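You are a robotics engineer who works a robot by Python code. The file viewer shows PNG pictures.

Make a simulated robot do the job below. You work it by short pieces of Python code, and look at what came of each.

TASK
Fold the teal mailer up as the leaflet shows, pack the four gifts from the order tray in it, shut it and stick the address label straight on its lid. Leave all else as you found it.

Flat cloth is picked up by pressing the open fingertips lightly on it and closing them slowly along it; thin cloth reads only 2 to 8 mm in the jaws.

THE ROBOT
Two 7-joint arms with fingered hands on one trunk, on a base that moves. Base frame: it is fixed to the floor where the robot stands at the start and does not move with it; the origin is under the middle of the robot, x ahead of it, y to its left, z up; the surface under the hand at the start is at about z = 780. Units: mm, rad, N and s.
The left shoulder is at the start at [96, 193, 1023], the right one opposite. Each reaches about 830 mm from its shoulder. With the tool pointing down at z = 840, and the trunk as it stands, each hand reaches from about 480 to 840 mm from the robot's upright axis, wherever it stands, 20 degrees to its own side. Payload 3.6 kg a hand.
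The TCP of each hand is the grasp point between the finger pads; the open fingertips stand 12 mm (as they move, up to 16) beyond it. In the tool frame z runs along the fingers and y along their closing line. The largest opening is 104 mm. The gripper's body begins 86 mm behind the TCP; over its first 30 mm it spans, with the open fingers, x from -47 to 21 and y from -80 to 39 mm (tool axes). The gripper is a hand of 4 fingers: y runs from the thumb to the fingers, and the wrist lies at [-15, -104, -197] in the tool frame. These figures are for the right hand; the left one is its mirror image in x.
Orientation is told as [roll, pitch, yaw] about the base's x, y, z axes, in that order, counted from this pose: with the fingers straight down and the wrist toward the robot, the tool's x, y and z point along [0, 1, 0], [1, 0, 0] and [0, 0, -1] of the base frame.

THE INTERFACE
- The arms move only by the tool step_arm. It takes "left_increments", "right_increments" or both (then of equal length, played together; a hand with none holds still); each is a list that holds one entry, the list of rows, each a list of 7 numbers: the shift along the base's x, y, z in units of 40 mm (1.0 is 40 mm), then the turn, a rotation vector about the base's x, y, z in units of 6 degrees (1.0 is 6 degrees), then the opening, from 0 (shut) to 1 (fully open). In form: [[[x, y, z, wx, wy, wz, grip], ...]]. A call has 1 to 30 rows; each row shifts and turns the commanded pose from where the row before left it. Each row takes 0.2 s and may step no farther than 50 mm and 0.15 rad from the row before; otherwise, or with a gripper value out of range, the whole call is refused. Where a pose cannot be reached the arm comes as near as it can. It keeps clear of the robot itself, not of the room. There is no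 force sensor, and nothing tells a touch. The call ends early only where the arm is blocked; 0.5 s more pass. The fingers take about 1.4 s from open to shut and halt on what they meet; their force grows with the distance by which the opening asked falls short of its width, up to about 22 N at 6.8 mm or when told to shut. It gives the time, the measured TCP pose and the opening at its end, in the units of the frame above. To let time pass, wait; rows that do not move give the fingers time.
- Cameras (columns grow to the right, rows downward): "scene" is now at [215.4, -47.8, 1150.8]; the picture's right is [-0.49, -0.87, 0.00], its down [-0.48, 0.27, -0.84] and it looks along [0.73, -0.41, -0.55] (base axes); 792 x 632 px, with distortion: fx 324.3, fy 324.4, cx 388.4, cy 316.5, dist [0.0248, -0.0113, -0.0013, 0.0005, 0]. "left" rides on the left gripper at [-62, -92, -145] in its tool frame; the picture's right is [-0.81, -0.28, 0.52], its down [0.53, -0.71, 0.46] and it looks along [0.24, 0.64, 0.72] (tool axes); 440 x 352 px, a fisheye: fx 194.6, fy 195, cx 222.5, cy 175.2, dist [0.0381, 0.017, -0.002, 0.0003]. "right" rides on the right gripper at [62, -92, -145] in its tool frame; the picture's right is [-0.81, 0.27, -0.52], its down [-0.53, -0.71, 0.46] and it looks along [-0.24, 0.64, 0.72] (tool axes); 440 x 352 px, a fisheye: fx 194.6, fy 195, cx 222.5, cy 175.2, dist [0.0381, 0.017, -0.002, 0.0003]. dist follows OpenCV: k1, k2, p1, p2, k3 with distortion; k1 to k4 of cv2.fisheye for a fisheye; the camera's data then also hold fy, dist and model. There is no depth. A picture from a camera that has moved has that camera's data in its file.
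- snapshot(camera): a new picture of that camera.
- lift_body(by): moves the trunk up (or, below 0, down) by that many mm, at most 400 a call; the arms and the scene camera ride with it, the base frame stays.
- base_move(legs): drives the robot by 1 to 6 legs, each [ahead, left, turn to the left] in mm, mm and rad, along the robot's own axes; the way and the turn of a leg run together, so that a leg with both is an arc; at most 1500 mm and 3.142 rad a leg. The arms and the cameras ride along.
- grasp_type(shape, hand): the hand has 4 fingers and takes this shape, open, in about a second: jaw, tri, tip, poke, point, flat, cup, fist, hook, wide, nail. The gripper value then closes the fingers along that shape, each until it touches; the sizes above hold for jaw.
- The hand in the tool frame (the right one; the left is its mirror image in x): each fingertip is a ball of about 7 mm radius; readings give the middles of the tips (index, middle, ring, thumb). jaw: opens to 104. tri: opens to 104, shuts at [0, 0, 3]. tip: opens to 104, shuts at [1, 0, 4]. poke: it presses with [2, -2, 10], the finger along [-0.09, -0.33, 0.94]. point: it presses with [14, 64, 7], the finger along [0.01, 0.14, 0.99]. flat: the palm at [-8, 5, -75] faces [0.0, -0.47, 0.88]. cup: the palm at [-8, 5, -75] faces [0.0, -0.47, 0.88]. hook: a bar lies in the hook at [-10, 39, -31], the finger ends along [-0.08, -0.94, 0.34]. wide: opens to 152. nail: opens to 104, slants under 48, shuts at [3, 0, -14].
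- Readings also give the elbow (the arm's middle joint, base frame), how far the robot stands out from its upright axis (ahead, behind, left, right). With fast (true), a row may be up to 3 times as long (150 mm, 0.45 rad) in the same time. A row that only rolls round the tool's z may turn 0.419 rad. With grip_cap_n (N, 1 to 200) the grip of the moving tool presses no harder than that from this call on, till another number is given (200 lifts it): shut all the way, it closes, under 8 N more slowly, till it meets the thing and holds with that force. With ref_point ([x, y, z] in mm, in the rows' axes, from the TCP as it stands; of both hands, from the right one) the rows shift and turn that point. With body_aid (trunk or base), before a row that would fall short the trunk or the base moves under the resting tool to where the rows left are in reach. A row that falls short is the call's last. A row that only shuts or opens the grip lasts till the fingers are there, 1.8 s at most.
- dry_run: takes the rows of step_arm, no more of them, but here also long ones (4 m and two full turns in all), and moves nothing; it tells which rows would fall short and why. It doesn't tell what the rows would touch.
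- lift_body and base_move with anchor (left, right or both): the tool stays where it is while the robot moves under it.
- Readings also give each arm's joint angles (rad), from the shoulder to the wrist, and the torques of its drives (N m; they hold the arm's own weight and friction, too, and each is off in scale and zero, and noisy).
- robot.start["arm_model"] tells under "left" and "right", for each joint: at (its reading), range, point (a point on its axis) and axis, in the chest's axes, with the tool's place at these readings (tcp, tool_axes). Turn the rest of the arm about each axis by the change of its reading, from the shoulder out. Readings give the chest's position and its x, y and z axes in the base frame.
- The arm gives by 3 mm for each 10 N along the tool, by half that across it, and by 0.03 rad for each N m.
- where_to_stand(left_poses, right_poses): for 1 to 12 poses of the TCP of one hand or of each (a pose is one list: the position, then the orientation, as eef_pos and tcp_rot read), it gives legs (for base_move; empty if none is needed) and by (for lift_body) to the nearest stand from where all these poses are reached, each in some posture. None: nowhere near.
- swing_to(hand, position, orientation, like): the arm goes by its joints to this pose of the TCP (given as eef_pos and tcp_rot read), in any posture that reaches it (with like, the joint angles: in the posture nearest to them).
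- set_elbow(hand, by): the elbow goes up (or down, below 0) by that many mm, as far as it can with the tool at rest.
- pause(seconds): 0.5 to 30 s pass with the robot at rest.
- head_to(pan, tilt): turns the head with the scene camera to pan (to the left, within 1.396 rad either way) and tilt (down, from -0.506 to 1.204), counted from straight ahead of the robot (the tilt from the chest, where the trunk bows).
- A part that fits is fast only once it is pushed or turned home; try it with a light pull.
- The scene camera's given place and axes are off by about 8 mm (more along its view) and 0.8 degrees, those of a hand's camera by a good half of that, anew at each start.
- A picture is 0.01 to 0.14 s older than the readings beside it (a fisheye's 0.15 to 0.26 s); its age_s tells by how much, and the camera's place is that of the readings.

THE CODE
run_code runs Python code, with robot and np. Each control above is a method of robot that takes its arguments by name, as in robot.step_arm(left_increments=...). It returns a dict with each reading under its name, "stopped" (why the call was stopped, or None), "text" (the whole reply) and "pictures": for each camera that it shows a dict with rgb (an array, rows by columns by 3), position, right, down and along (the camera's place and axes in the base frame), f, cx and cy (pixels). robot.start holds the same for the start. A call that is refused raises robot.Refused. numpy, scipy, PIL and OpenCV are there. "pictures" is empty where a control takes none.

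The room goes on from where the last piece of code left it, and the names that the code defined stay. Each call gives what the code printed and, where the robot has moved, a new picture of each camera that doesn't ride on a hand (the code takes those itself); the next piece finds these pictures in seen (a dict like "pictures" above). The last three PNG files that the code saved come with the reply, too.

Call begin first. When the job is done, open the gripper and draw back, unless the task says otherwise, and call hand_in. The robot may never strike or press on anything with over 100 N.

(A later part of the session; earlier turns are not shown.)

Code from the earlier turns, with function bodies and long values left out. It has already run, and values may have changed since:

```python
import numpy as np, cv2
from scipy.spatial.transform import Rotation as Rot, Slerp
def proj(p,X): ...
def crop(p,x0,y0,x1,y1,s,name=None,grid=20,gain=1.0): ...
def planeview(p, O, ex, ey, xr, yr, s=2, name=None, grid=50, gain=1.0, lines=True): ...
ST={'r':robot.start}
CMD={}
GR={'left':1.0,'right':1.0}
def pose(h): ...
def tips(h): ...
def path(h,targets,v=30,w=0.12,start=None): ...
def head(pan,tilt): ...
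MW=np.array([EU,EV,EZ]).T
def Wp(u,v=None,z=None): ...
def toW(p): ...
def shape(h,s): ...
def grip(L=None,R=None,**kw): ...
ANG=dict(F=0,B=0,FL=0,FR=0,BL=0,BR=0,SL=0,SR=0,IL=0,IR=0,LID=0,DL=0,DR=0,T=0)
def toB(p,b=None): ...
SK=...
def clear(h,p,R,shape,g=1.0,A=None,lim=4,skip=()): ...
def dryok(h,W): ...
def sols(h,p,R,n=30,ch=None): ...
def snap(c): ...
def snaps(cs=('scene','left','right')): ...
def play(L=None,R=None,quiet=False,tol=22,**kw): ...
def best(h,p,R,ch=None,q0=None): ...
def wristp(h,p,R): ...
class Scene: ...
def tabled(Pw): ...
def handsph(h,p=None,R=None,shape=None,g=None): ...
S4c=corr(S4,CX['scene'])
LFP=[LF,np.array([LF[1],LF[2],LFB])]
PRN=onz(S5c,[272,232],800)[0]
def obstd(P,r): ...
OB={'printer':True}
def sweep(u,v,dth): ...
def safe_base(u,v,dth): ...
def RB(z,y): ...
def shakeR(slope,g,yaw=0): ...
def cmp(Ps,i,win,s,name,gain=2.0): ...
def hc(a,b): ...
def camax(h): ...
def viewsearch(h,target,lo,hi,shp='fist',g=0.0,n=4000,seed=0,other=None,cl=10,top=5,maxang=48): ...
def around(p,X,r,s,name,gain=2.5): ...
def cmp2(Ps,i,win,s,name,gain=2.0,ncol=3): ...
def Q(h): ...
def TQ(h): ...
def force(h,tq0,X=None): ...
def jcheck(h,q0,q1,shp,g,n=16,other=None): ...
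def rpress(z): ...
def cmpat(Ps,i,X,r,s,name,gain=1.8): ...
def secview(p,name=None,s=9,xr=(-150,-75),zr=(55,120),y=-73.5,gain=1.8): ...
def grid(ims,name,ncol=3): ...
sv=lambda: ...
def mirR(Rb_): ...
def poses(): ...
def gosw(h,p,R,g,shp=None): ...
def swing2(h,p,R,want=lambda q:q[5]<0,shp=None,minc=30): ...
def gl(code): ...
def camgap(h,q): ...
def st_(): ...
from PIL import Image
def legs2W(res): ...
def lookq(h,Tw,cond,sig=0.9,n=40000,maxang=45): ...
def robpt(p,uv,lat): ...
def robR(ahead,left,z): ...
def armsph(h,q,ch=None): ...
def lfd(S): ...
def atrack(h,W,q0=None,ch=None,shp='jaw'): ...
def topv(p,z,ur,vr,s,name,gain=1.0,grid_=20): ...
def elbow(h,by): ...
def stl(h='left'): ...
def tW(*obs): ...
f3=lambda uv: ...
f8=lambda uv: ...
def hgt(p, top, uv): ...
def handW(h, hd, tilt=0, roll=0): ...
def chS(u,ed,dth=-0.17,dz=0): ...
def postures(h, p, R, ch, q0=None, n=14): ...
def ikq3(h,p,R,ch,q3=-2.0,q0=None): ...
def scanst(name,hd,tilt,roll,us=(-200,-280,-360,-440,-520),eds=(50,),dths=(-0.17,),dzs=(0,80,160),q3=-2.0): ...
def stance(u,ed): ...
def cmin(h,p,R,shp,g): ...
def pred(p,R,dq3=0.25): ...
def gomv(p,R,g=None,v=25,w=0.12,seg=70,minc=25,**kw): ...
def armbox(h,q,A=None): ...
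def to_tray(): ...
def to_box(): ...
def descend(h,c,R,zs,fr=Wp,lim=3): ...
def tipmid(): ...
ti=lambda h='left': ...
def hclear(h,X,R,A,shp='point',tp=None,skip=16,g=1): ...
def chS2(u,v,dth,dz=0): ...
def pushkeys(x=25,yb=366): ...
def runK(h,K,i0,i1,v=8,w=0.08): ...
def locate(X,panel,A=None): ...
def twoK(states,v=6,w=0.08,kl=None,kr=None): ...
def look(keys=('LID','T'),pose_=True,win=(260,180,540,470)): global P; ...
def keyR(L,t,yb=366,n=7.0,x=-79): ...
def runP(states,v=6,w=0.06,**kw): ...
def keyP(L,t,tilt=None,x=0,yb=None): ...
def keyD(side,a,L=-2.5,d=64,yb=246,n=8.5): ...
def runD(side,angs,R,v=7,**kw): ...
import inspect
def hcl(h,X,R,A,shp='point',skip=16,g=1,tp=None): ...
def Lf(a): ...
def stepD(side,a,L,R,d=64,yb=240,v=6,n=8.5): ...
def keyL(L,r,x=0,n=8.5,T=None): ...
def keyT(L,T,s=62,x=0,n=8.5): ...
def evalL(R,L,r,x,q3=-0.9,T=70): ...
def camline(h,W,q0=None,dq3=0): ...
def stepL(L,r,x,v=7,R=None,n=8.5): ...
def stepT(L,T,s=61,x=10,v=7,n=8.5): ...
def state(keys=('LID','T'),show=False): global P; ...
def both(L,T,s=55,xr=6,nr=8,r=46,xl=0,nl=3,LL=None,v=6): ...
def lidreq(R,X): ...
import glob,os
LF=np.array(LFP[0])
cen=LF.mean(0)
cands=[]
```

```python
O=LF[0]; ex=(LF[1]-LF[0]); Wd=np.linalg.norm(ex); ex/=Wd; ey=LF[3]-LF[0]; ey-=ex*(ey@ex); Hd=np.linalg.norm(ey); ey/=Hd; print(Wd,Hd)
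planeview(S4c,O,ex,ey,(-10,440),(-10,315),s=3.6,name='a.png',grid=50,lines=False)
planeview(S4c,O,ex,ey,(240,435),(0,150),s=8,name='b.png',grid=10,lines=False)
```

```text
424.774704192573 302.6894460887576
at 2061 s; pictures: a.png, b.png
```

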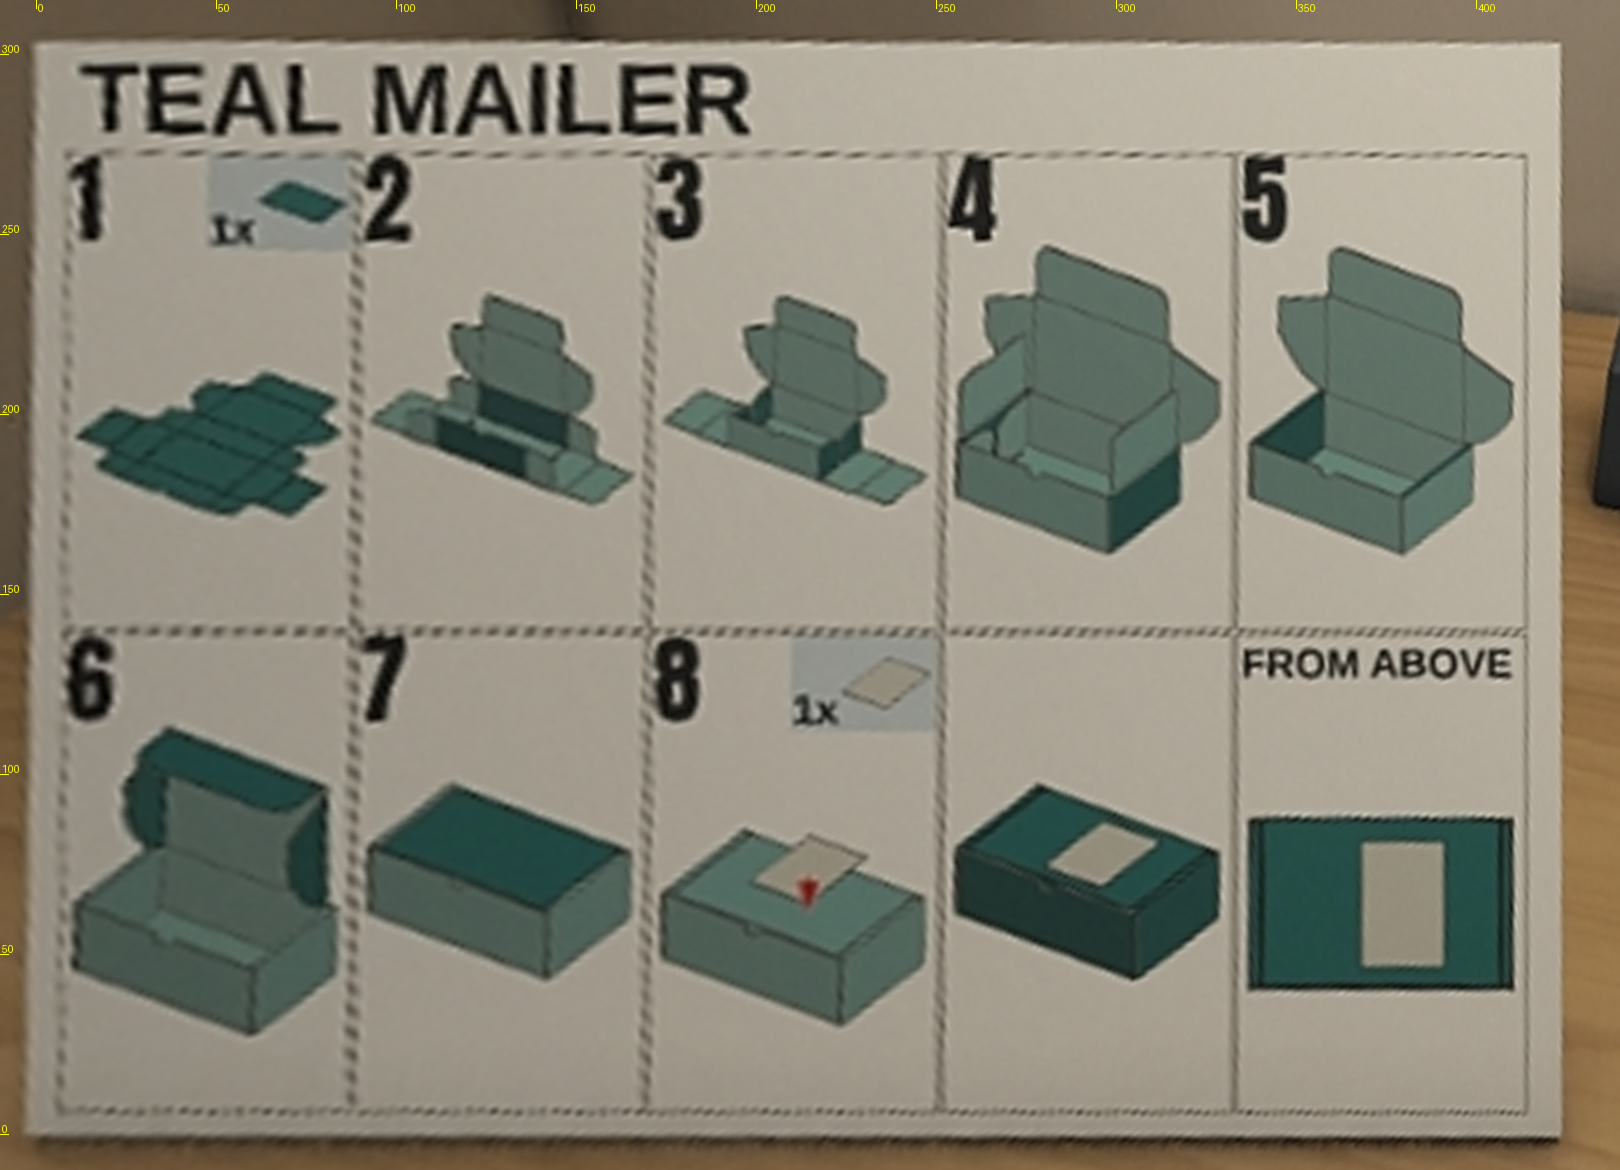

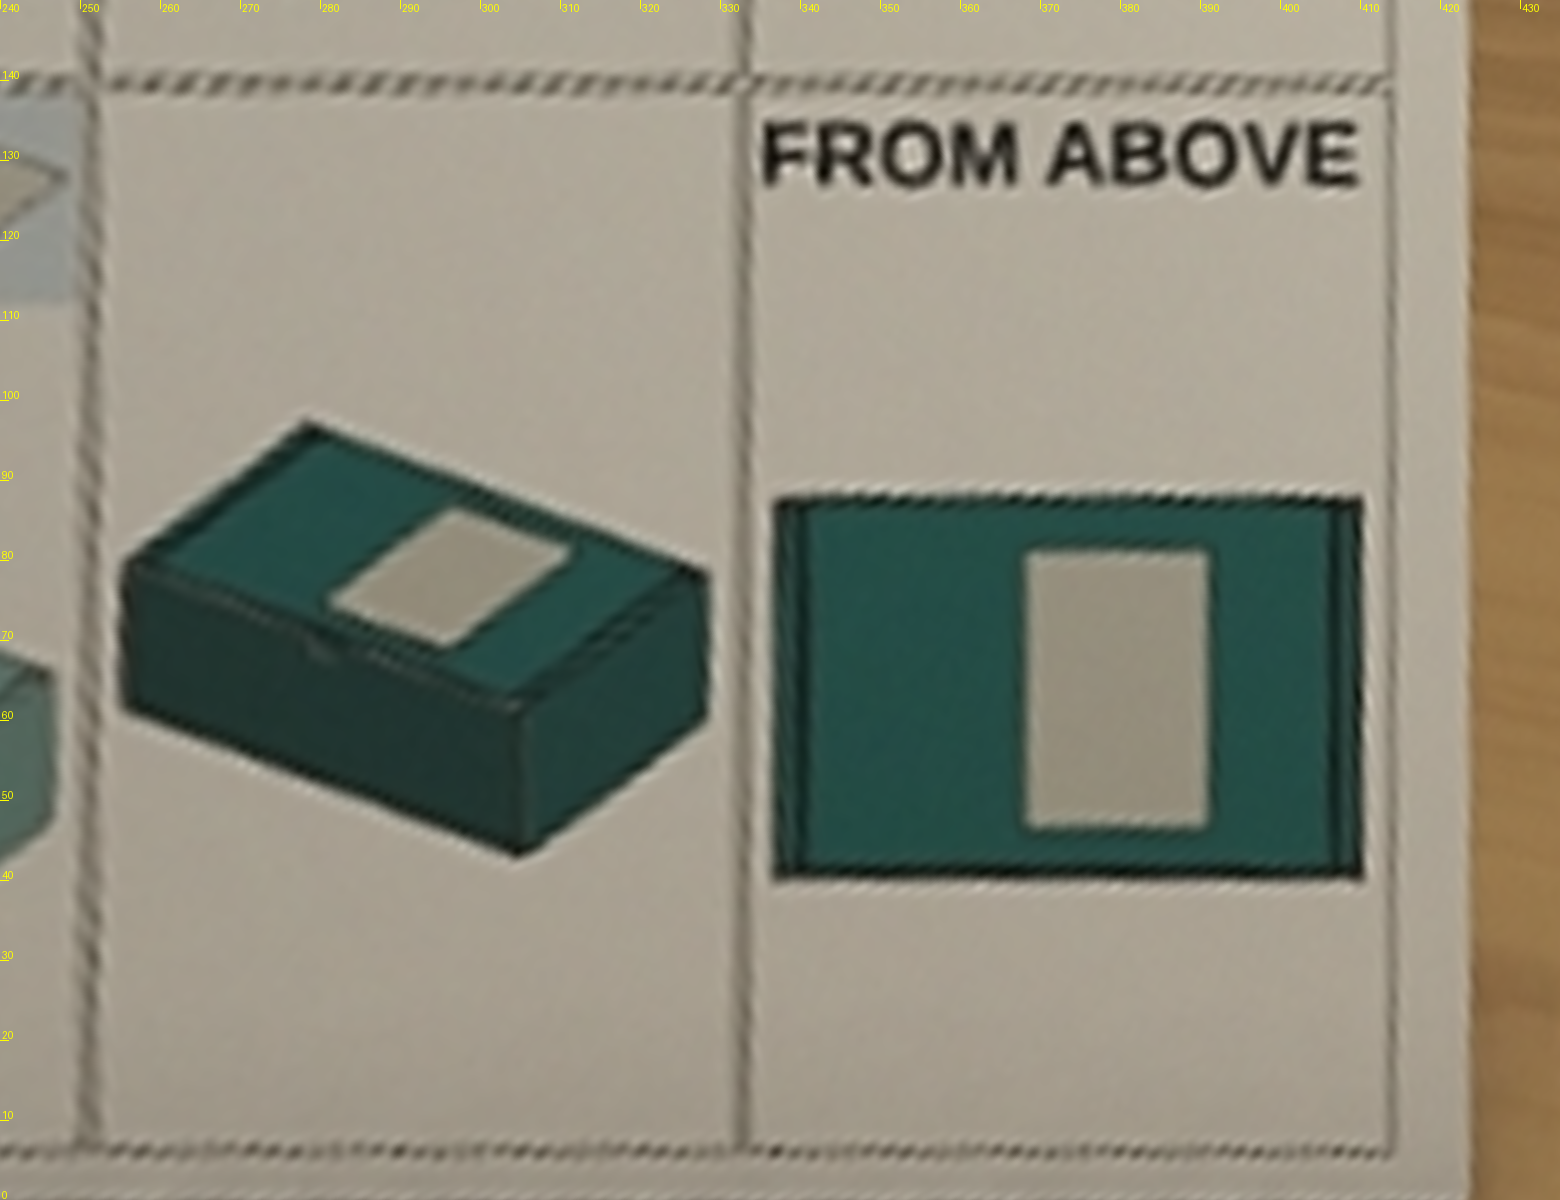

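```python
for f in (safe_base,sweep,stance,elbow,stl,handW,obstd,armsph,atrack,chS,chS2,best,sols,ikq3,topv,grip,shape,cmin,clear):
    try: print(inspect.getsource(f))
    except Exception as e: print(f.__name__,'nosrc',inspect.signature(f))
print(OB); print(toW(PRN)); print(ST['r']['robot x, y, heading'],ST['r']['stands out'],ST['r']['chest position'],ST['r']['trunk travel left (down, up)'])
```

```text
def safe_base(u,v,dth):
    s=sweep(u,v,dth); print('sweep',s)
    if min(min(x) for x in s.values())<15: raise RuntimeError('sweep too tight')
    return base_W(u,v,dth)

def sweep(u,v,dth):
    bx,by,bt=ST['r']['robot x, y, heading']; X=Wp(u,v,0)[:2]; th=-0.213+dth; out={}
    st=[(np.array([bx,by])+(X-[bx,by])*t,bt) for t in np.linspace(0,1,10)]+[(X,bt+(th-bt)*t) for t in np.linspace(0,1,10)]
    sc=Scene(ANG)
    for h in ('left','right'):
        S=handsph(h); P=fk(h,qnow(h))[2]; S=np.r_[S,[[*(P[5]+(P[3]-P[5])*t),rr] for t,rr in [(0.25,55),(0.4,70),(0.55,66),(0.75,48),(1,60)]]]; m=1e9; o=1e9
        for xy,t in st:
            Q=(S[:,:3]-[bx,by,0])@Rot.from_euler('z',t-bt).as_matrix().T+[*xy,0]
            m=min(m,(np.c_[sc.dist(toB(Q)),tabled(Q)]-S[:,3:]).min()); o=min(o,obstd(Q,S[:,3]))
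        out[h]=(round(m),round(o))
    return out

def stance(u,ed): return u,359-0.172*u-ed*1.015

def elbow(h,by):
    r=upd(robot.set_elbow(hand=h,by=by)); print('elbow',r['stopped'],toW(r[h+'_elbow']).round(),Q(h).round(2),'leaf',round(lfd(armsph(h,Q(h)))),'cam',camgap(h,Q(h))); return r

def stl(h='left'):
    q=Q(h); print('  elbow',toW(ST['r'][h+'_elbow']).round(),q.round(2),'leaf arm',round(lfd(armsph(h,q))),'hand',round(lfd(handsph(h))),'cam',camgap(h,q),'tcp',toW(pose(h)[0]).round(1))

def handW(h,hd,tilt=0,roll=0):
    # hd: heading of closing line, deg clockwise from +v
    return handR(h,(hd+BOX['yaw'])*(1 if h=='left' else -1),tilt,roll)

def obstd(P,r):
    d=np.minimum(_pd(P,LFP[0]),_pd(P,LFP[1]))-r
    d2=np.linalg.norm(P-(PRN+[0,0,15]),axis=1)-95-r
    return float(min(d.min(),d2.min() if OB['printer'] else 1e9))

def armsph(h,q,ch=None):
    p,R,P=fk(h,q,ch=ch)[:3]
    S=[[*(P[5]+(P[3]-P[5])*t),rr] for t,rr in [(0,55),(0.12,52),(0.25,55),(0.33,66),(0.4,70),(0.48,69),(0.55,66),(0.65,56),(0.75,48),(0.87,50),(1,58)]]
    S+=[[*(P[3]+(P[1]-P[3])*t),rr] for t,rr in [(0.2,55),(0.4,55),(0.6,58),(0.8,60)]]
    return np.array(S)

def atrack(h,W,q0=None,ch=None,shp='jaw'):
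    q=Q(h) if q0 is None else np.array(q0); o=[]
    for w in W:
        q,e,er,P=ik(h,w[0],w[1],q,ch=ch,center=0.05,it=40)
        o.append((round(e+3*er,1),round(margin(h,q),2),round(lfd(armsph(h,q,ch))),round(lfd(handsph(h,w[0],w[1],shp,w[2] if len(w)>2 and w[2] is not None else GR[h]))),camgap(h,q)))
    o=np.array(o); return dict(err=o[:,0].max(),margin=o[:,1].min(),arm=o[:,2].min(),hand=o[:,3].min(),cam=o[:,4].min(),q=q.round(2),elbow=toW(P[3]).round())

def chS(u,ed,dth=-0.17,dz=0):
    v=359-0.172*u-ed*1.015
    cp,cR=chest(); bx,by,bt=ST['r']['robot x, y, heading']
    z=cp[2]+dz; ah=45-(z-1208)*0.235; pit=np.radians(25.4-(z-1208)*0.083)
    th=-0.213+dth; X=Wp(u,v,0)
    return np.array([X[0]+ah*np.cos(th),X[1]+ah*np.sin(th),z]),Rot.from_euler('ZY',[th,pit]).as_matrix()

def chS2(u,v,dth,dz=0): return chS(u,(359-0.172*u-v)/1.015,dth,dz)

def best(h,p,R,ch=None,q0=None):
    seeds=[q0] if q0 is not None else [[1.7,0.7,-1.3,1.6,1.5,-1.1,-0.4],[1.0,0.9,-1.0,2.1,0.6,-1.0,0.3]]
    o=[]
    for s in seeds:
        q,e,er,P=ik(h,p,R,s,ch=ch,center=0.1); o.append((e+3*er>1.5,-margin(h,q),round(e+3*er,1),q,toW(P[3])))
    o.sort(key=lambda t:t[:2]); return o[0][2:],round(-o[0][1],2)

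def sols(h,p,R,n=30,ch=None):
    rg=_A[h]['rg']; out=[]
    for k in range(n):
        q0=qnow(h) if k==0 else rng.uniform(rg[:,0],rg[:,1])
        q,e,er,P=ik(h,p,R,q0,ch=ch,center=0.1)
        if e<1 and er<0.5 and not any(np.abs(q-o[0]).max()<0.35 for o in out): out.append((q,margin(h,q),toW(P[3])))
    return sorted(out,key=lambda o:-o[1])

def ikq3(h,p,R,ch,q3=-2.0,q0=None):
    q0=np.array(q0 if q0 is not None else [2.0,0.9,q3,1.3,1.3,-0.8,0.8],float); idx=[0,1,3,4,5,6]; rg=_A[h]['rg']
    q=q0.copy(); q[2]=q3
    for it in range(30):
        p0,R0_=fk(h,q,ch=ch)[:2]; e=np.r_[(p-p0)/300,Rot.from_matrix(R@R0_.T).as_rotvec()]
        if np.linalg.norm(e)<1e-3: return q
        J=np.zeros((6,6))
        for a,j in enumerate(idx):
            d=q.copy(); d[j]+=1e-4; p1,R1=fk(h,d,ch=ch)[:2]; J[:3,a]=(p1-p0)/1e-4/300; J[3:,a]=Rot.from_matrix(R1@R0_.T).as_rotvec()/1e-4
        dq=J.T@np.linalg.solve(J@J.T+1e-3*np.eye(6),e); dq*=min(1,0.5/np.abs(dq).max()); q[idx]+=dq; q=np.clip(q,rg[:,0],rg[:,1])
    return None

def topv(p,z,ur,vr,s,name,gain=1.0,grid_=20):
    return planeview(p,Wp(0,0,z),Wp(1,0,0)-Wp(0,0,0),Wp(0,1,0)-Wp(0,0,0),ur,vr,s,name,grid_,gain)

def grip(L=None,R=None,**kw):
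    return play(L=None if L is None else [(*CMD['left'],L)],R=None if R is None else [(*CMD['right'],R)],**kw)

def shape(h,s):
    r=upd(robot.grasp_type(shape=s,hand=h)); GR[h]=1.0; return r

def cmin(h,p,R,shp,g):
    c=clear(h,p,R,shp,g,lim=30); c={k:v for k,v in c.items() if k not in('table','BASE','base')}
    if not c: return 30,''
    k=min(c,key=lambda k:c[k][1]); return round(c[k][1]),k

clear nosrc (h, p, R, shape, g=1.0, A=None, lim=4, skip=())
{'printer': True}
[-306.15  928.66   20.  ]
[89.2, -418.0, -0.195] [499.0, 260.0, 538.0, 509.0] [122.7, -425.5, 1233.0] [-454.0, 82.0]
at 2061 s; pictures: none, as the robot has not moved
```

```python
def evalG(h,p,R,ch,shp='tri',g=0.3,n=10):
    out=[]
    for q,m,e in sols(h,p,R,n=n,ch=ch):
        S=armsph(h,q,ch); H=handsph(h,p,R,shp,g); A_=np.r_[S,H]
        tb=float(np.min(tabled(A_[:,:3]).ravel()-A_[:,3])); bx=float((Scene(ANG).dist(toB(A_[:,:3]))-A_[:,3:]).min())
        out.append((np.round(q,2).tolist(),round(m,2),'tab',round(tb),'leaf',round(lfd(A_)),'box',round(bx),'cam',round(camgap(h,q)),e.round().tolist()))
    return out
pg=Wp(-305,885,76)
for hd,tilt in [(-15,62),(-25,60),(-25,55)]:
    R=handW('right',hd,tilt,0); print('--',hd,tilt,np.round(MW.T@R,2)[:,2],toW(wristp('right',pg,R)).round())
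    for u,ed,dz in [(-350,80,0),(-250,80,0),(-250,120,0),(-150,80,0),(-250,100,-80)]:
        ch=chS(u,ed,dz=dz); o=evalG('right',pg,R,ch); print(u,ed,dz,o[:1])
```

```text
-- -15 62 [-0.23  0.85 -0.47] [-233.  674.   77.]
Traceback (most recent call last):
  File "code369", line 12, in <module>
    ch=chS(u,ed,dz=dz); o=evalG('right',pg,R,ch); print(u,ed,dz,o[:1])
                          ~~~~~^^^^^^^^^^^^^^^^^
  File "code369", line 4, in evalG
    S=armsph(h,q,ch); H=handsph(h,p,R,shp,g); A_=np.r_[S,H]
                        ~~~~~~~^^^^^^^^^^^^^
IndexError: list index out of range
at 2061 s; pictures: none, as the robot has not moved
```

```python
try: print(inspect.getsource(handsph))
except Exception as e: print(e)
print(list(SK.keys()) if isinstance(SK,dict) else type(SK))
for hd,tilt in [(-15,62),(-25,60),(-25,55)]:
    R=handW('right',hd,tilt,0); print('--',hd,tilt,np.round(MW.T@R,2)[:,2],toW(wristp('right',pg,R)).round())
    for u,ed,dz in [(-350,80,0),(-250,80,0),(-250,120,0),(-150,80,0),(-250,100,-80)]:
        ch=chS(u,ed,dz=dz); o=evalG('right',pg,R,ch,shp='jaw'); print(u,ed,dz,o[:1])
```

```text
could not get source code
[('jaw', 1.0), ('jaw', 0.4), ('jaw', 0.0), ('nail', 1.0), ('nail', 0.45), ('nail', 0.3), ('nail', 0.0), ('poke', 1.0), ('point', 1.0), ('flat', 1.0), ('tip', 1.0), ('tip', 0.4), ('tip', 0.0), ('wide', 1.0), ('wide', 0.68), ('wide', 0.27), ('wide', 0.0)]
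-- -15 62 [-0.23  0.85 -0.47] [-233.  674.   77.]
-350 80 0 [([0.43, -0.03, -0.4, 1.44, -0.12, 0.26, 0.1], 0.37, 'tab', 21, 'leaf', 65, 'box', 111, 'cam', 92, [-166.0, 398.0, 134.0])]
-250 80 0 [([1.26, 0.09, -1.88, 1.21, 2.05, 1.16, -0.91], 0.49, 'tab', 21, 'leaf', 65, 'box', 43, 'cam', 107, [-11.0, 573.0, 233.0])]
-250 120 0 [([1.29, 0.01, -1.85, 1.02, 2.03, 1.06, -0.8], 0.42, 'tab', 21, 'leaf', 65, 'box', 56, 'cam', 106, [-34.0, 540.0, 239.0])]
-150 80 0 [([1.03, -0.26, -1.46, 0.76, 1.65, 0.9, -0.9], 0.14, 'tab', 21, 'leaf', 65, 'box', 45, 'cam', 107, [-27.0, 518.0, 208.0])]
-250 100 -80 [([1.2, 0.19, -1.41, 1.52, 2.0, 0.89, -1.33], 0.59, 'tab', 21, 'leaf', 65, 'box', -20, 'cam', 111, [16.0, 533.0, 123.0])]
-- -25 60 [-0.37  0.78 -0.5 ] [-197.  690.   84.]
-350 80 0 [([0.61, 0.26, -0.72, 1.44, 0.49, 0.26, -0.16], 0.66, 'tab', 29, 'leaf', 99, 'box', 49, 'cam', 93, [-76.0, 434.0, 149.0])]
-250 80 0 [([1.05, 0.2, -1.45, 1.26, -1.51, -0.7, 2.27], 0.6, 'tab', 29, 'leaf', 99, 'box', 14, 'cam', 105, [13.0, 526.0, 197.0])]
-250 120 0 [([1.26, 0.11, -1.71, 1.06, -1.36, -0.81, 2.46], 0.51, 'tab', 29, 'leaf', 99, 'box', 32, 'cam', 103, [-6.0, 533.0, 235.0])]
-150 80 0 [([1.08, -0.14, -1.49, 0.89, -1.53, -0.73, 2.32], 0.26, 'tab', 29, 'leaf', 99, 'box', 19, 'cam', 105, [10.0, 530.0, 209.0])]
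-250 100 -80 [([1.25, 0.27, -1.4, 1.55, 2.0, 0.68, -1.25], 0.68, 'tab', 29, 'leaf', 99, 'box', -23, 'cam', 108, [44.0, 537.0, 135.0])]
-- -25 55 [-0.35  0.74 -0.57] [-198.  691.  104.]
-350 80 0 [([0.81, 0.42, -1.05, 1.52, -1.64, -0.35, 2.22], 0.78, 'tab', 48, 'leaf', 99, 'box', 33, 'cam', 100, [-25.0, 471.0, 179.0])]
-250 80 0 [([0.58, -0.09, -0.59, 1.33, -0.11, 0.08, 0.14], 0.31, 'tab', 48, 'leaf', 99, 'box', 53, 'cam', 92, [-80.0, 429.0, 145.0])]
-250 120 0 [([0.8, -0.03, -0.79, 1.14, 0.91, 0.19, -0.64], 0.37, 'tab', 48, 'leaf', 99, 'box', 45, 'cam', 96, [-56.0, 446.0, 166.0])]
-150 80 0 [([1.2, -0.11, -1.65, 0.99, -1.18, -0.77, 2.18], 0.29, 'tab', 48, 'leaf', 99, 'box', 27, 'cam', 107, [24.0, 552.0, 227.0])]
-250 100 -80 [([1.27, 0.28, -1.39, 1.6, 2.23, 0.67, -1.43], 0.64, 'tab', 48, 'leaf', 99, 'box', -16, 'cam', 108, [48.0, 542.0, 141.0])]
at 2061 s; pictures: none, as the robot has not moved
```

```python
def before(p,R,u,v,dth):
    bx,by,bt=ST['r']['robot x, y, heading']; X=Wp(u,v,0); th=-0.213+dth; Rz=Rot.from_euler('z',bt-th).as_matrix()
    return Rz@(p-[X[0],X[1],0])+[bx,by,0],Rz@R
SU,SV=stance(-390,85); print(SU,SV)
chG=chS(-390,85)
RG=handW('right',-20,58,0)
for dz,back in [(0,0),(0,40),(60,80),(140,100)]:
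    p=pg-RG[:,2]*0+Wp(0,0,dz)-Wp(0,0,0)-back*np.r_[RG[:2,2]/np.linalg.norm(RG[:2,2]),0]; print(dz,back,toW(p).round(),evalG('right',p,RG,chG,shp='jaw')[:2])
pT,RT_=before(Wp(-270,790,230),RG,SU,SV,-0.17); print(toW(pT).round(),evalG('right',pT,RT_,None,shp='jaw')[:2])
print(np.round(Q('right'),2),np.round(Q('left'),2))
pl,Rl=CMD['left']
for d in [(0,-100,200),(40,-120,200),(60,-80,210)]:
    p=pl+Wp(*d)-Wp(0,0,0); print(d,toW(p).round(),pred(p,Rl))
```

```text
-390 339.805
0 0 [-305.  885.   76.] [([0.69, 0.43, -0.9, 1.52, 1.28, 0.37, -0.77], 0.83, 'tab', 37, 'leaf', 82, 'box', 56, 'cam', 100, [-67.0, 444.0, 169.0]), ([0.79, 0.48, -1.06, 1.52, -1.7, -0.48, 2.32], 0.69, 'tab', 37, 'leaf', 82, 'box', 49, 'cam', 102, [-49.0, 462.0, 183.0])]
0 40 [-291.  847.   76.] [([1.12, 0.66, -1.64, 1.65, 1.76, 0.88, -0.84], 0.86, 'tab', 37, 'leaf', 91, 'box', 41, 'cam', 106, [3.0, 504.0, 243.0]), ([0.48, 0.41, -0.69, 1.65, 0.98, 0.26, -0.61], 0.81, 'tab', 37, 'leaf', 91, 'box', 61, 'cam', 96, [-76.0, 390.0, 154.0])]
60 80 [-278.  810.  136.] [([0.27, 0.38, -0.44, 1.97, -0.56, -0.03, 0.84], 0.54, 'tab', 81, 'leaf', 112, 'box', 81, 'cam', 91, [-91.0, 333.0, 150.0]), ([0.27, 0.37, -0.43, 1.97, 0.05, -0.02, 0.22], 0.54, 'tab', 81, 'leaf', 112, 'box', 83, 'cam', 90, [-94.0, 332.0, 149.0])]
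140 100 [-271.  791.  216.] [([0.42, 0.68, -0.62, 2.26, -0.67, -0.38, 1.17], 0.25, 'tab', 133, 'leaf', 138, 'box', 89, 'cam', 100, [-7.0, 359.0, 191.0]), ([0.27, 0.44, -0.39, 2.26, 0.04, -0.28, 0.31], 0.25, 'tab', 105, 'leaf', 138, 'box', 100, 'cam', 90, [-71.0, 329.0, 157.0])]
[106. 554. 230.] [([0.29, 0.45, -0.39, 2.29, 0.05, -0.33, 0.33], 0.23, 'tab', 139, 'leaf', 516, 'box', 116, 'cam', 90, [391.0, 144.0, 158.0]), ([0.17, -0.1, -0.05, 2.29, 0.89, -0.66, -0.85], 0.23, 'tab', 139, 'leaf', 516, 'box', 116, 'cam', 62, [234.0, 102.0, 136.0])]
[ 0.04  0.89 -0.34  2.15  1.   -0.26  0.75] [ 1.1   1.11 -0.87  2.    1.47 -0.99 -0.08]
(0, -100, 200) [-106.  416.  346.] ([(428, 0.14, 66), (423, 0.14, 65)], 413)
(40, -120, 200) [-66. 396. 346.] ([(434, 0.03, 75), (425, 0.03, 74)], 453)
(60, -80, 210) [-46. 436. 356.] ([(402, 0.17, 75), (382, 0.17, 72)], 445)
at 2061 s; pictures: none, as the robot has not moved
```

```python
pl,Rl=CMD['left']
gomv(pl+Wp(10,0,120)-Wp(0,0,0),Rl,1,v=25); gomv(pl+Wp(0,-30,215)-Wp(0,0,0),Rl,1,v=25)
pT,RT_=before(Wp(-255,810,225),RG,SU,SV,-0.17); print(toW(pT).round())
p0,R0r=CMD['right']
WR=path('right',[(p0+Wp(40,0,100)-Wp(0,0,0),R0r,1),(pT,RT_,1)],20,0.1); print(len(WR),atrack('right',WR,shp='point'),dryok('right',WR))
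print(min(min(v[1] for v in clear('right',p,R,'point',1,lim=200).values()) for p,R,g in WR))
```

```text
elbow [-392.  277.  369.] [ 1.36  1.11 -0.78  2.08  1.61 -1.24  0.08] leaf arm 325 hand 325 cam 60 tcp [-96.  514.2 268.9]
  elbow [-397.  280.  404.] [ 1.54  1.13 -0.67  2.11  1.79 -1.44  0.2 ] leaf arm 370 hand 377 cam 58 tcp [-104.   484.7  363.6]
[117. 576. 225.]
19 {'err': np.float64(0.0), 'margin': np.float64(0.11), 'arm': np.float64(655.0), 'hand': np.float64(509.0), 'cam': np.float64(91.0), 'q': array([ 0.36,  0.5 , -0.4 ,  2.21,  0.03, -0.29,  0.41]), 'elbow': array([405., 164., 165.])} every row is in reach
48.6
at 2065 s; pictures: scene
```

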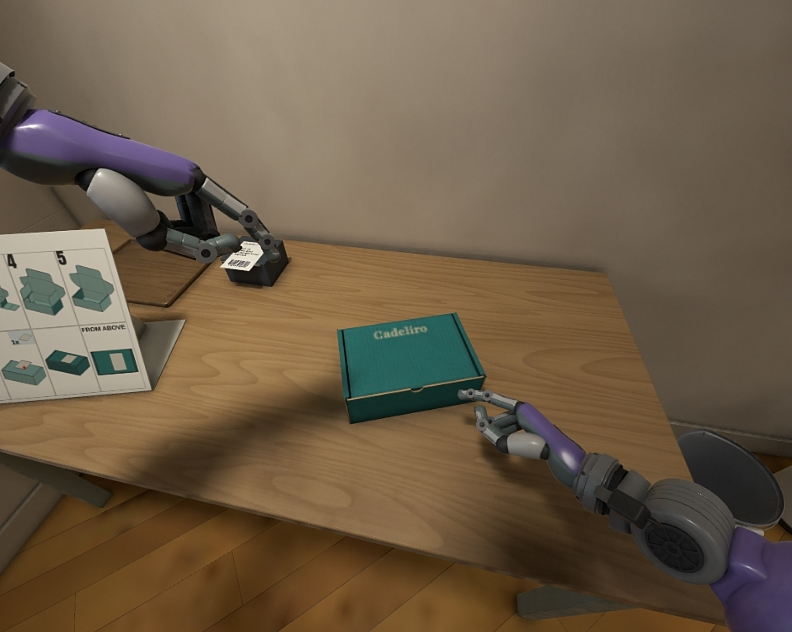

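```python
play(R=WR,quiet=True); shape('right','tri'); print(np.round(Q('right'),2))
import copy
_hs=handsph
def handsph(h,p=None,R=None,shape_=None,g=None):
    s=shape_ or ST['r'][h+'_shape']
    if s=='tri': s='jaw'
    if p is None: p,R=pose(h)
    return _hs(h,p,R,s,GR[h] if g is None else g)
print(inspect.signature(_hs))
print(sweep(-50,165,-0.17))
safe_base(-50,165,-0.17); print(ST['r']['stopped'],ST['r']['robot x, y, heading'])
print(sweep(SU,SV,-0.17))
```

```text
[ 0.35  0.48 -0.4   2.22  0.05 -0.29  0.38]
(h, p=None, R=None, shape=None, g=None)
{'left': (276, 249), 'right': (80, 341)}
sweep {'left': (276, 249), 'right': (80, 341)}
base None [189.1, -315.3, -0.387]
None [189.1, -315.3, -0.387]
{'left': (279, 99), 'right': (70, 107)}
at 2073 s; pictures: scene
```

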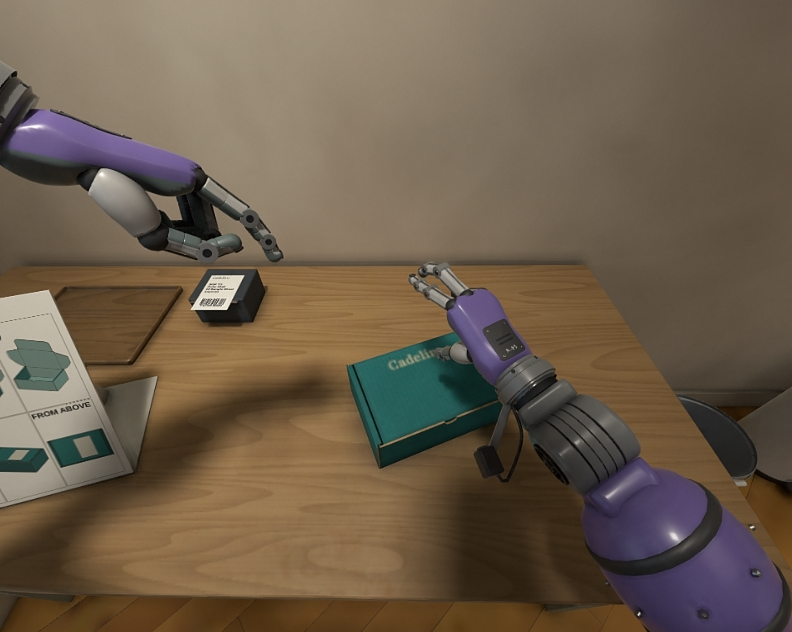

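```python
def handsph(h,p=None,R=None,shape=None,g=None):
    s=shape or ST['r'][h+'_shape']
    if s=='tri': s='jaw'
    if p is None: p,R=pose(h)
    return _hs(h,p,R,s,GR[h] if g is None else g)
PA=snap('scene')
safe_base(SU,SV,-0.17); print(ST['r']['stopped'],ST['r']['robot x, y, heading']); stl('left'); stl('right')
robot.pause(seconds=0.5); P=snaps()
uv=np.ravel(proj(P[0],Wp(-305,930,76))); print(uv)
crop(P[0],int(uv[0])-80,int(uv[1])-55,int(uv[0])+80,int(uv[1])+65,9,'a.png',gain=1.4)
a=crop(P[1],0,0,440,352,2,None,gain=1.2); b=crop(P[2],0,0,440,352,2,None,gain=1.2)
im=Image.new('RGB',(a.width+b.width,a.height)); im.paste(a,(0,0)); im.paste(b,(a.width,0)); im.save('b.png')
```

```text
sweep {'left': (279, 99), 'right': (70, 107)}
base None [426.1, -20.7, -0.384]
None [426.1, -20.7, -0.384]
  elbow [-813.  617.  404.] [ 1.55  1.13 -0.67  2.11  1.79 -1.44  0.2 ] leaf arm 100 hand 107 cam 58 tcp [-489.2  762.8  364.3]
  elbow [-50. 351. 162.] [ 0.35  0.49 -0.4   2.22  0.05 -0.3   0.38] leaf arm 210 hand 155 cam 91 tcp [-255.4  809.9  225.8]
[383.6  327.86]
at 2078 s; pictures: scene, a.png, b.png
```

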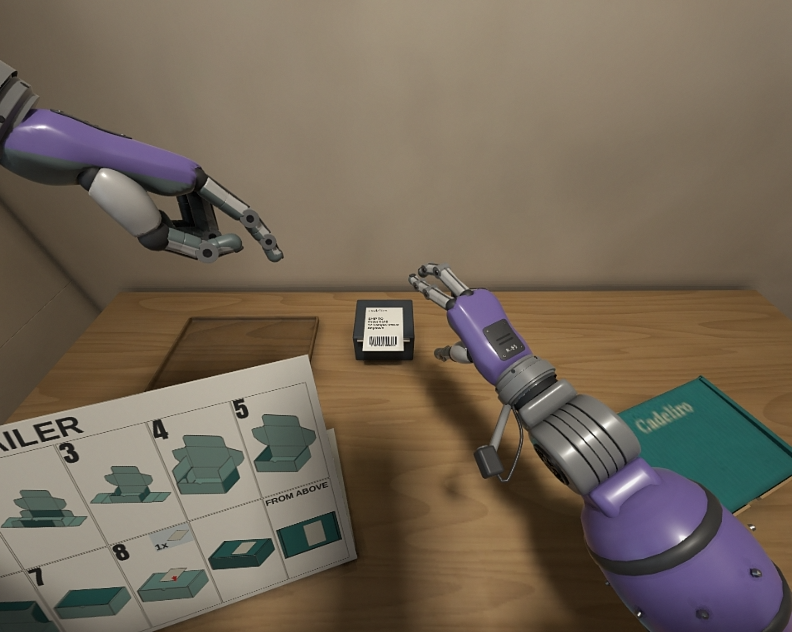

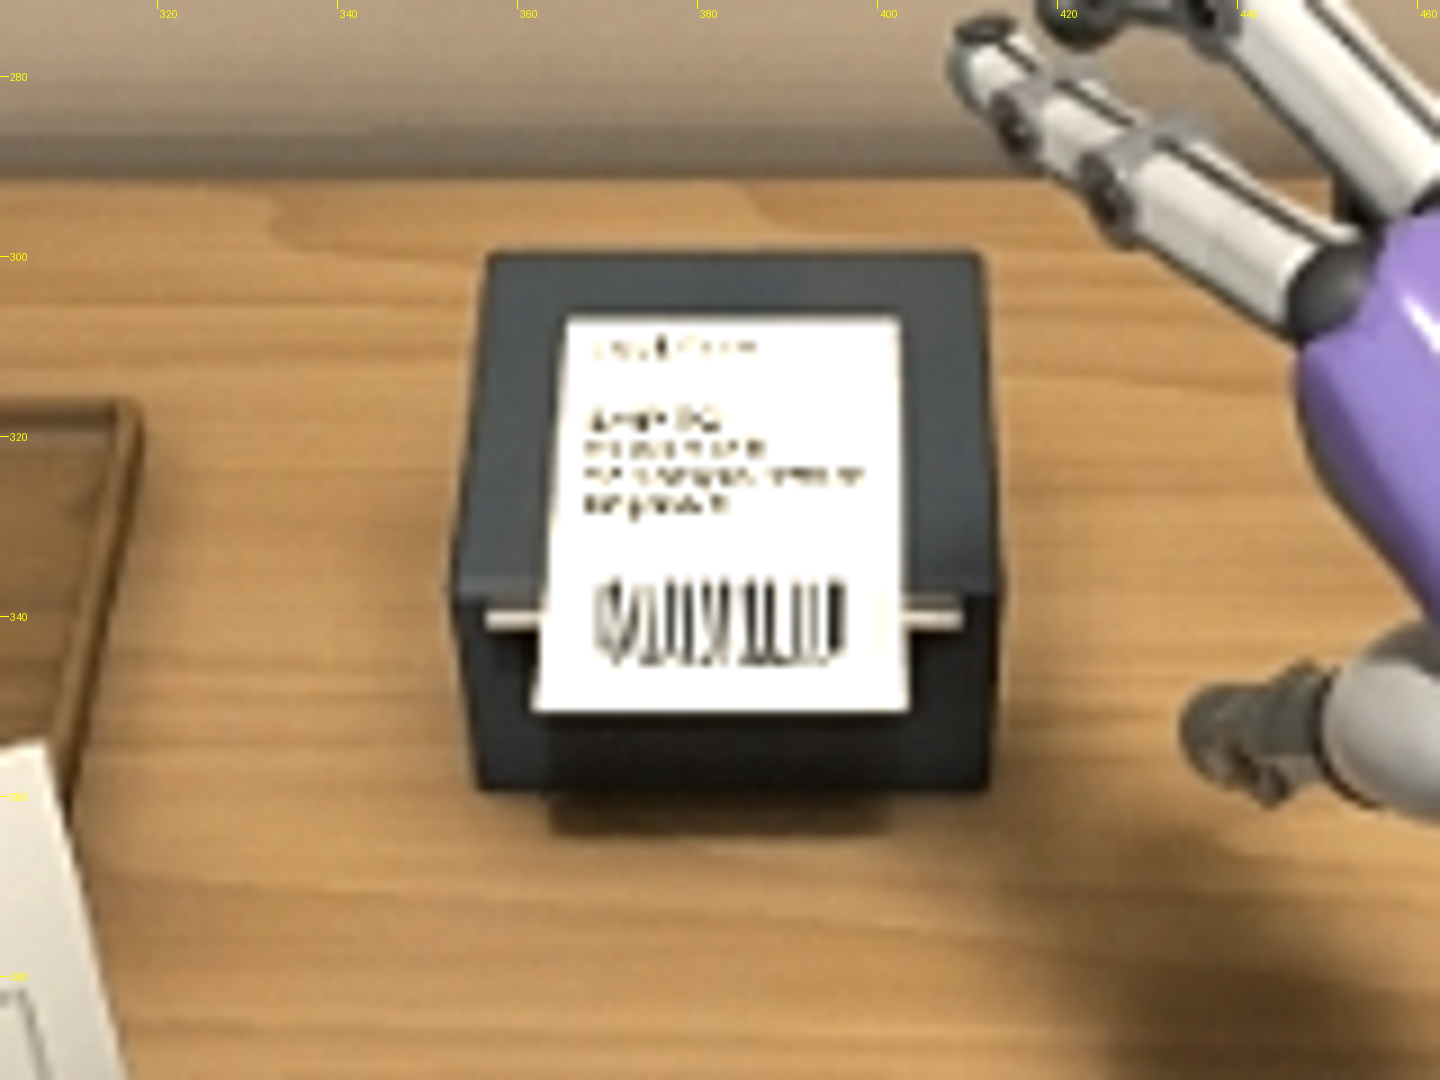

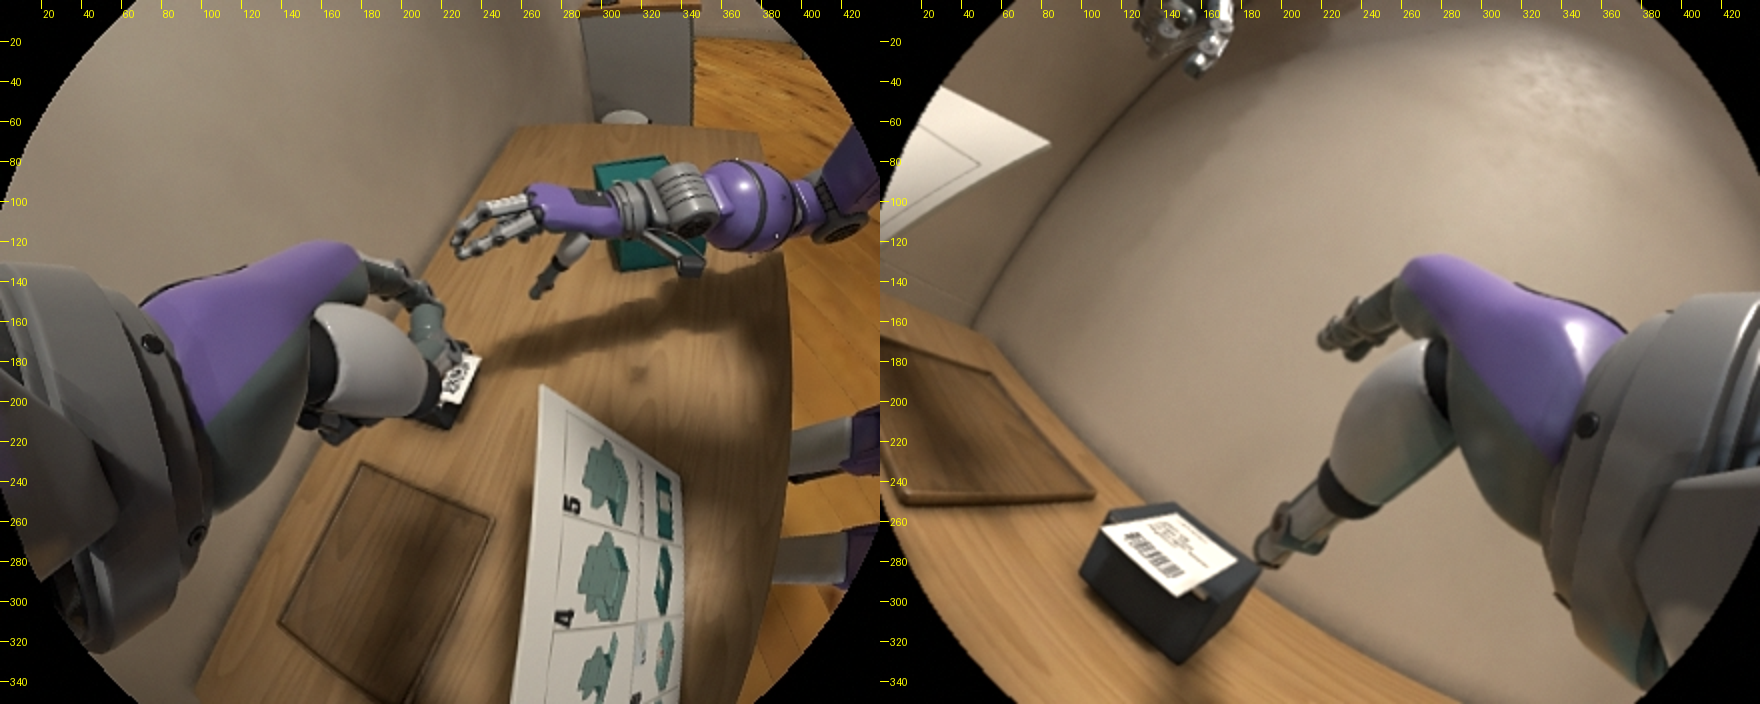

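```python
PB=P
grip(R=0.5,quiet=True); print(ST['r']['right_width']); p,R=pose('right'); print(np.round((tips('right')-p)@R,1))
fw=np.r_[RG[:2,2]/np.linalg.norm(RG[:2,2]),0]
p1=pg-70*fw+[0,0,60]
W=path('right',[(p1,RG,0.5)],15,0.1); print(atrack('right',W),dryok('right',W))
play(R=W,quiet=True); stl('right')
robot.pause(seconds=0.6); PC=snaps()
a=crop(PB[2],90,235,205,340,8,None,gain=1.1); uv=np.ravel(proj(PC[2],Wp(-305,910,70))); print(uv); x,y=int(uv[0]),int(uv[1])
b=crop(PC[2],x-70,y-55,x+70,y+85,6,None,gain=1.1)
im=Image.new('RGB',(a.width+b.width,max(a.height,b.height))); im.paste(a,(0,0)); im.paste(b,(a.width,0)); im.save('b.png')
```

```text
51.9
[[  9.   32.7   3.9]
 [ -9.   33.2   2.6]
 [-24.6  -7.  -55.5]
 [ -0.5 -32.8   1.9]]
{'err': np.float64(0.0), 'margin': np.float64(0.33), 'arm': np.float64(167.0), 'hand': np.float64(107.0), 'cam': np.float64(91.0), 'q': array([ 0.3 ,  0.35, -0.45,  1.94, -0.05, -0.03,  0.32]), 'elbow': array([-96., 342., 146.])} every row is in reach
  elbow [-100.  339.  146.] [ 0.3   0.34 -0.44  1.93 -0.04 -0.03  0.3 ] leaf arm 165 hand 105 cam 91 tcp [-282.   818.6  133.8]
[182.02 242.7 ]
at 2082 s; pictures: scene, b.png
```

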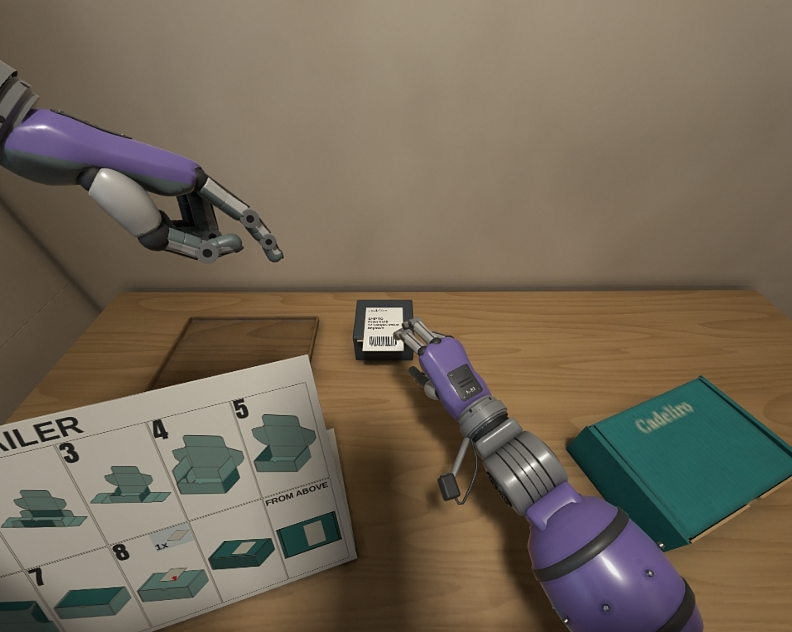

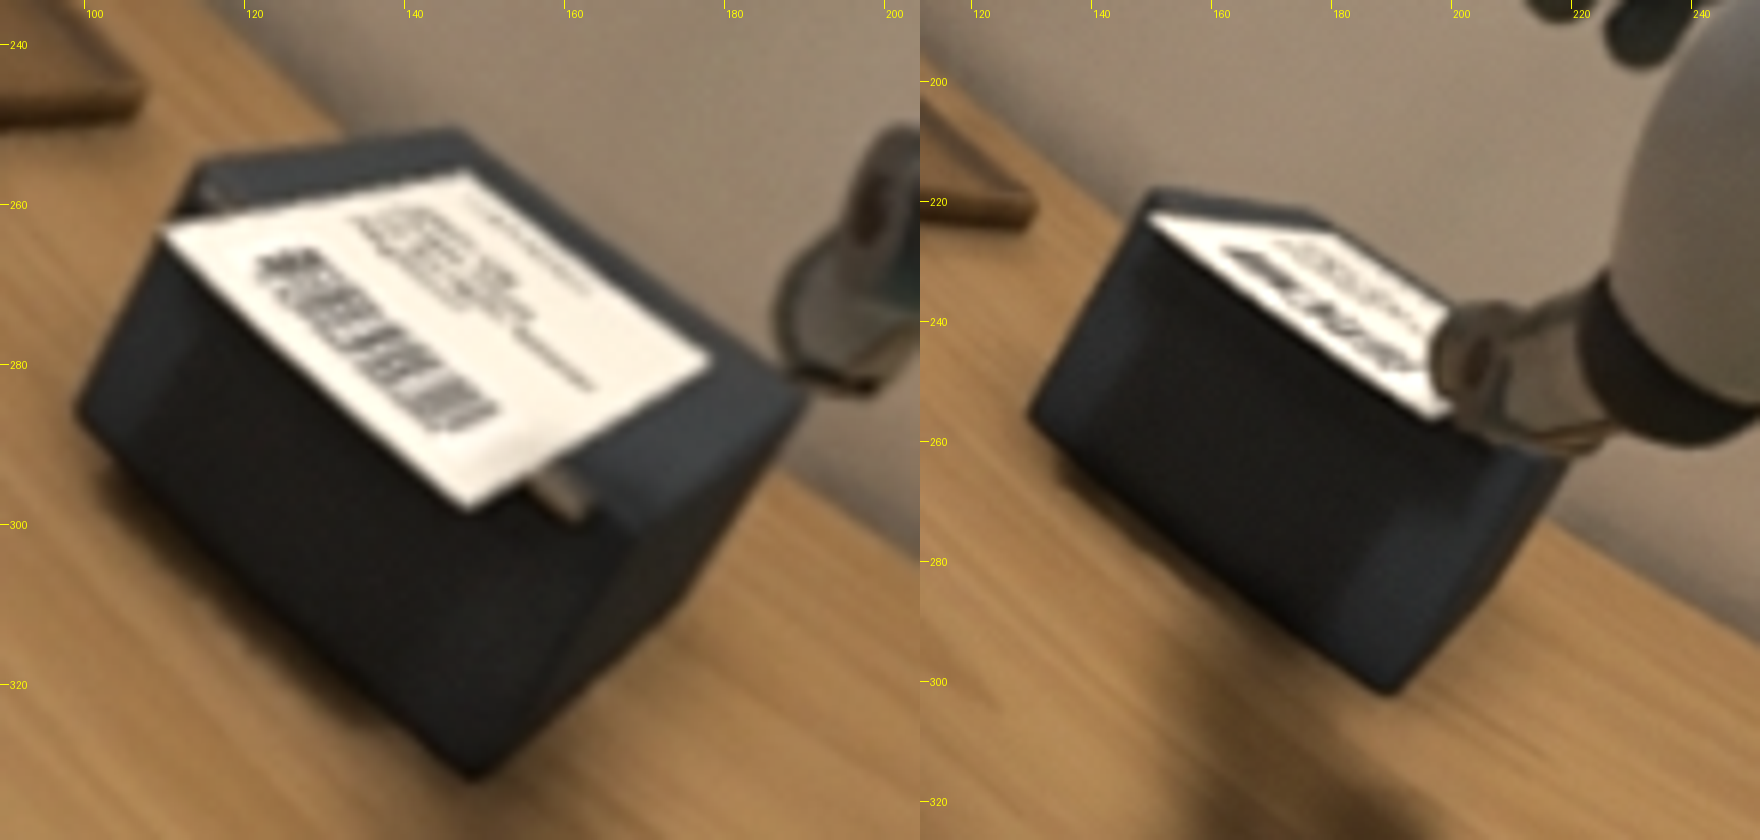

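```python
h_=lambda x,y:(x-0.5,y-0.5)
pts={'FL':[(PB[2],h_(110.0,263.75)),(PC[2],h_(149.5,222.5)),(PB[0],h_(362.1,351.0))],
'FR':[(PB[2],h_(148.5,299.0)),(PC[2],h_(197.0,257.2)),(PB[0],h_(404.0,351.0))],
'BL':[(PB[2],h_(148.25,256.25)),(PC[2],h_(181.3,225.8)),(PB[0],h_(366.1,307.3))],
'BR':[(PB[2],h_(179.1,280.0)),(PB[0],h_(402.9,307.3))],
'pFRtop':[(PB[2],h_(170,301.9)),(PB[0],h_(414.1,337.8))],
'bar':[(PB[2],h_(163.1,298.75)),(PB[0],h_(409.9,340.7))],
'pFRbot':[(PB[2],h_(149.4,332.75)),(PC[2],h_(190.3,303.2)),(PB[0],h_(413,359.8))]}
for k,v in pts.items():
    print(k,tW(*v), tW(*v[:2]) if len(v)==3 else '')
# check the head camera against the fingertips
for t in tips('right'): print(np.round(np.ravel(proj(PC[0],t)),1),np.round(np.ravel(proj(PC[2],t)),1))
crop(PC[0],345,290,465,400,10,'a.png',gain=1.4)
```

```text
FL (array([-353.9,  882.7,   74.6]), [0.8, 0.6, 0.3]) (array([-352.5,  879.1,   76. ]), [0.4, 0.4])
FR (array([-277.4,  869.1,   73.5]), [0.9, 0.6, 0.4]) (array([-277.1,  865.1,   75. ]), [0.4, 0.4])
BL (array([-332.3,  994.9,   76.5]), [0.9, 0.8, 0.3]) (array([-331.2,  988.8,   78.1]), [0.5, 0.5])
BR (array([-256.6,  983. ,   74.2]), [0.4, 0.4]) 
pFRtop (array([-250.7,  901.4,   68.7]), [0.2, 0.2]) 
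bar (array([-261.3,  892.9,   72. ]), [0.1, 0.1]) 
pFRbot (array([-251.7,  897.6,    2. ]), [1.0, 0.4, 0.7]) (array([-252.1,  892.6,    4.9]), [0.1, 0.1])
[396.7 335.4] [217.6 183.8]
[406.7 331. ] [232.1 191.7]
[440.7 359.1] [277.8 211.9]
[413.2 370.3] [205.6 246.1]
at 2082 s; pictures: a.png
```

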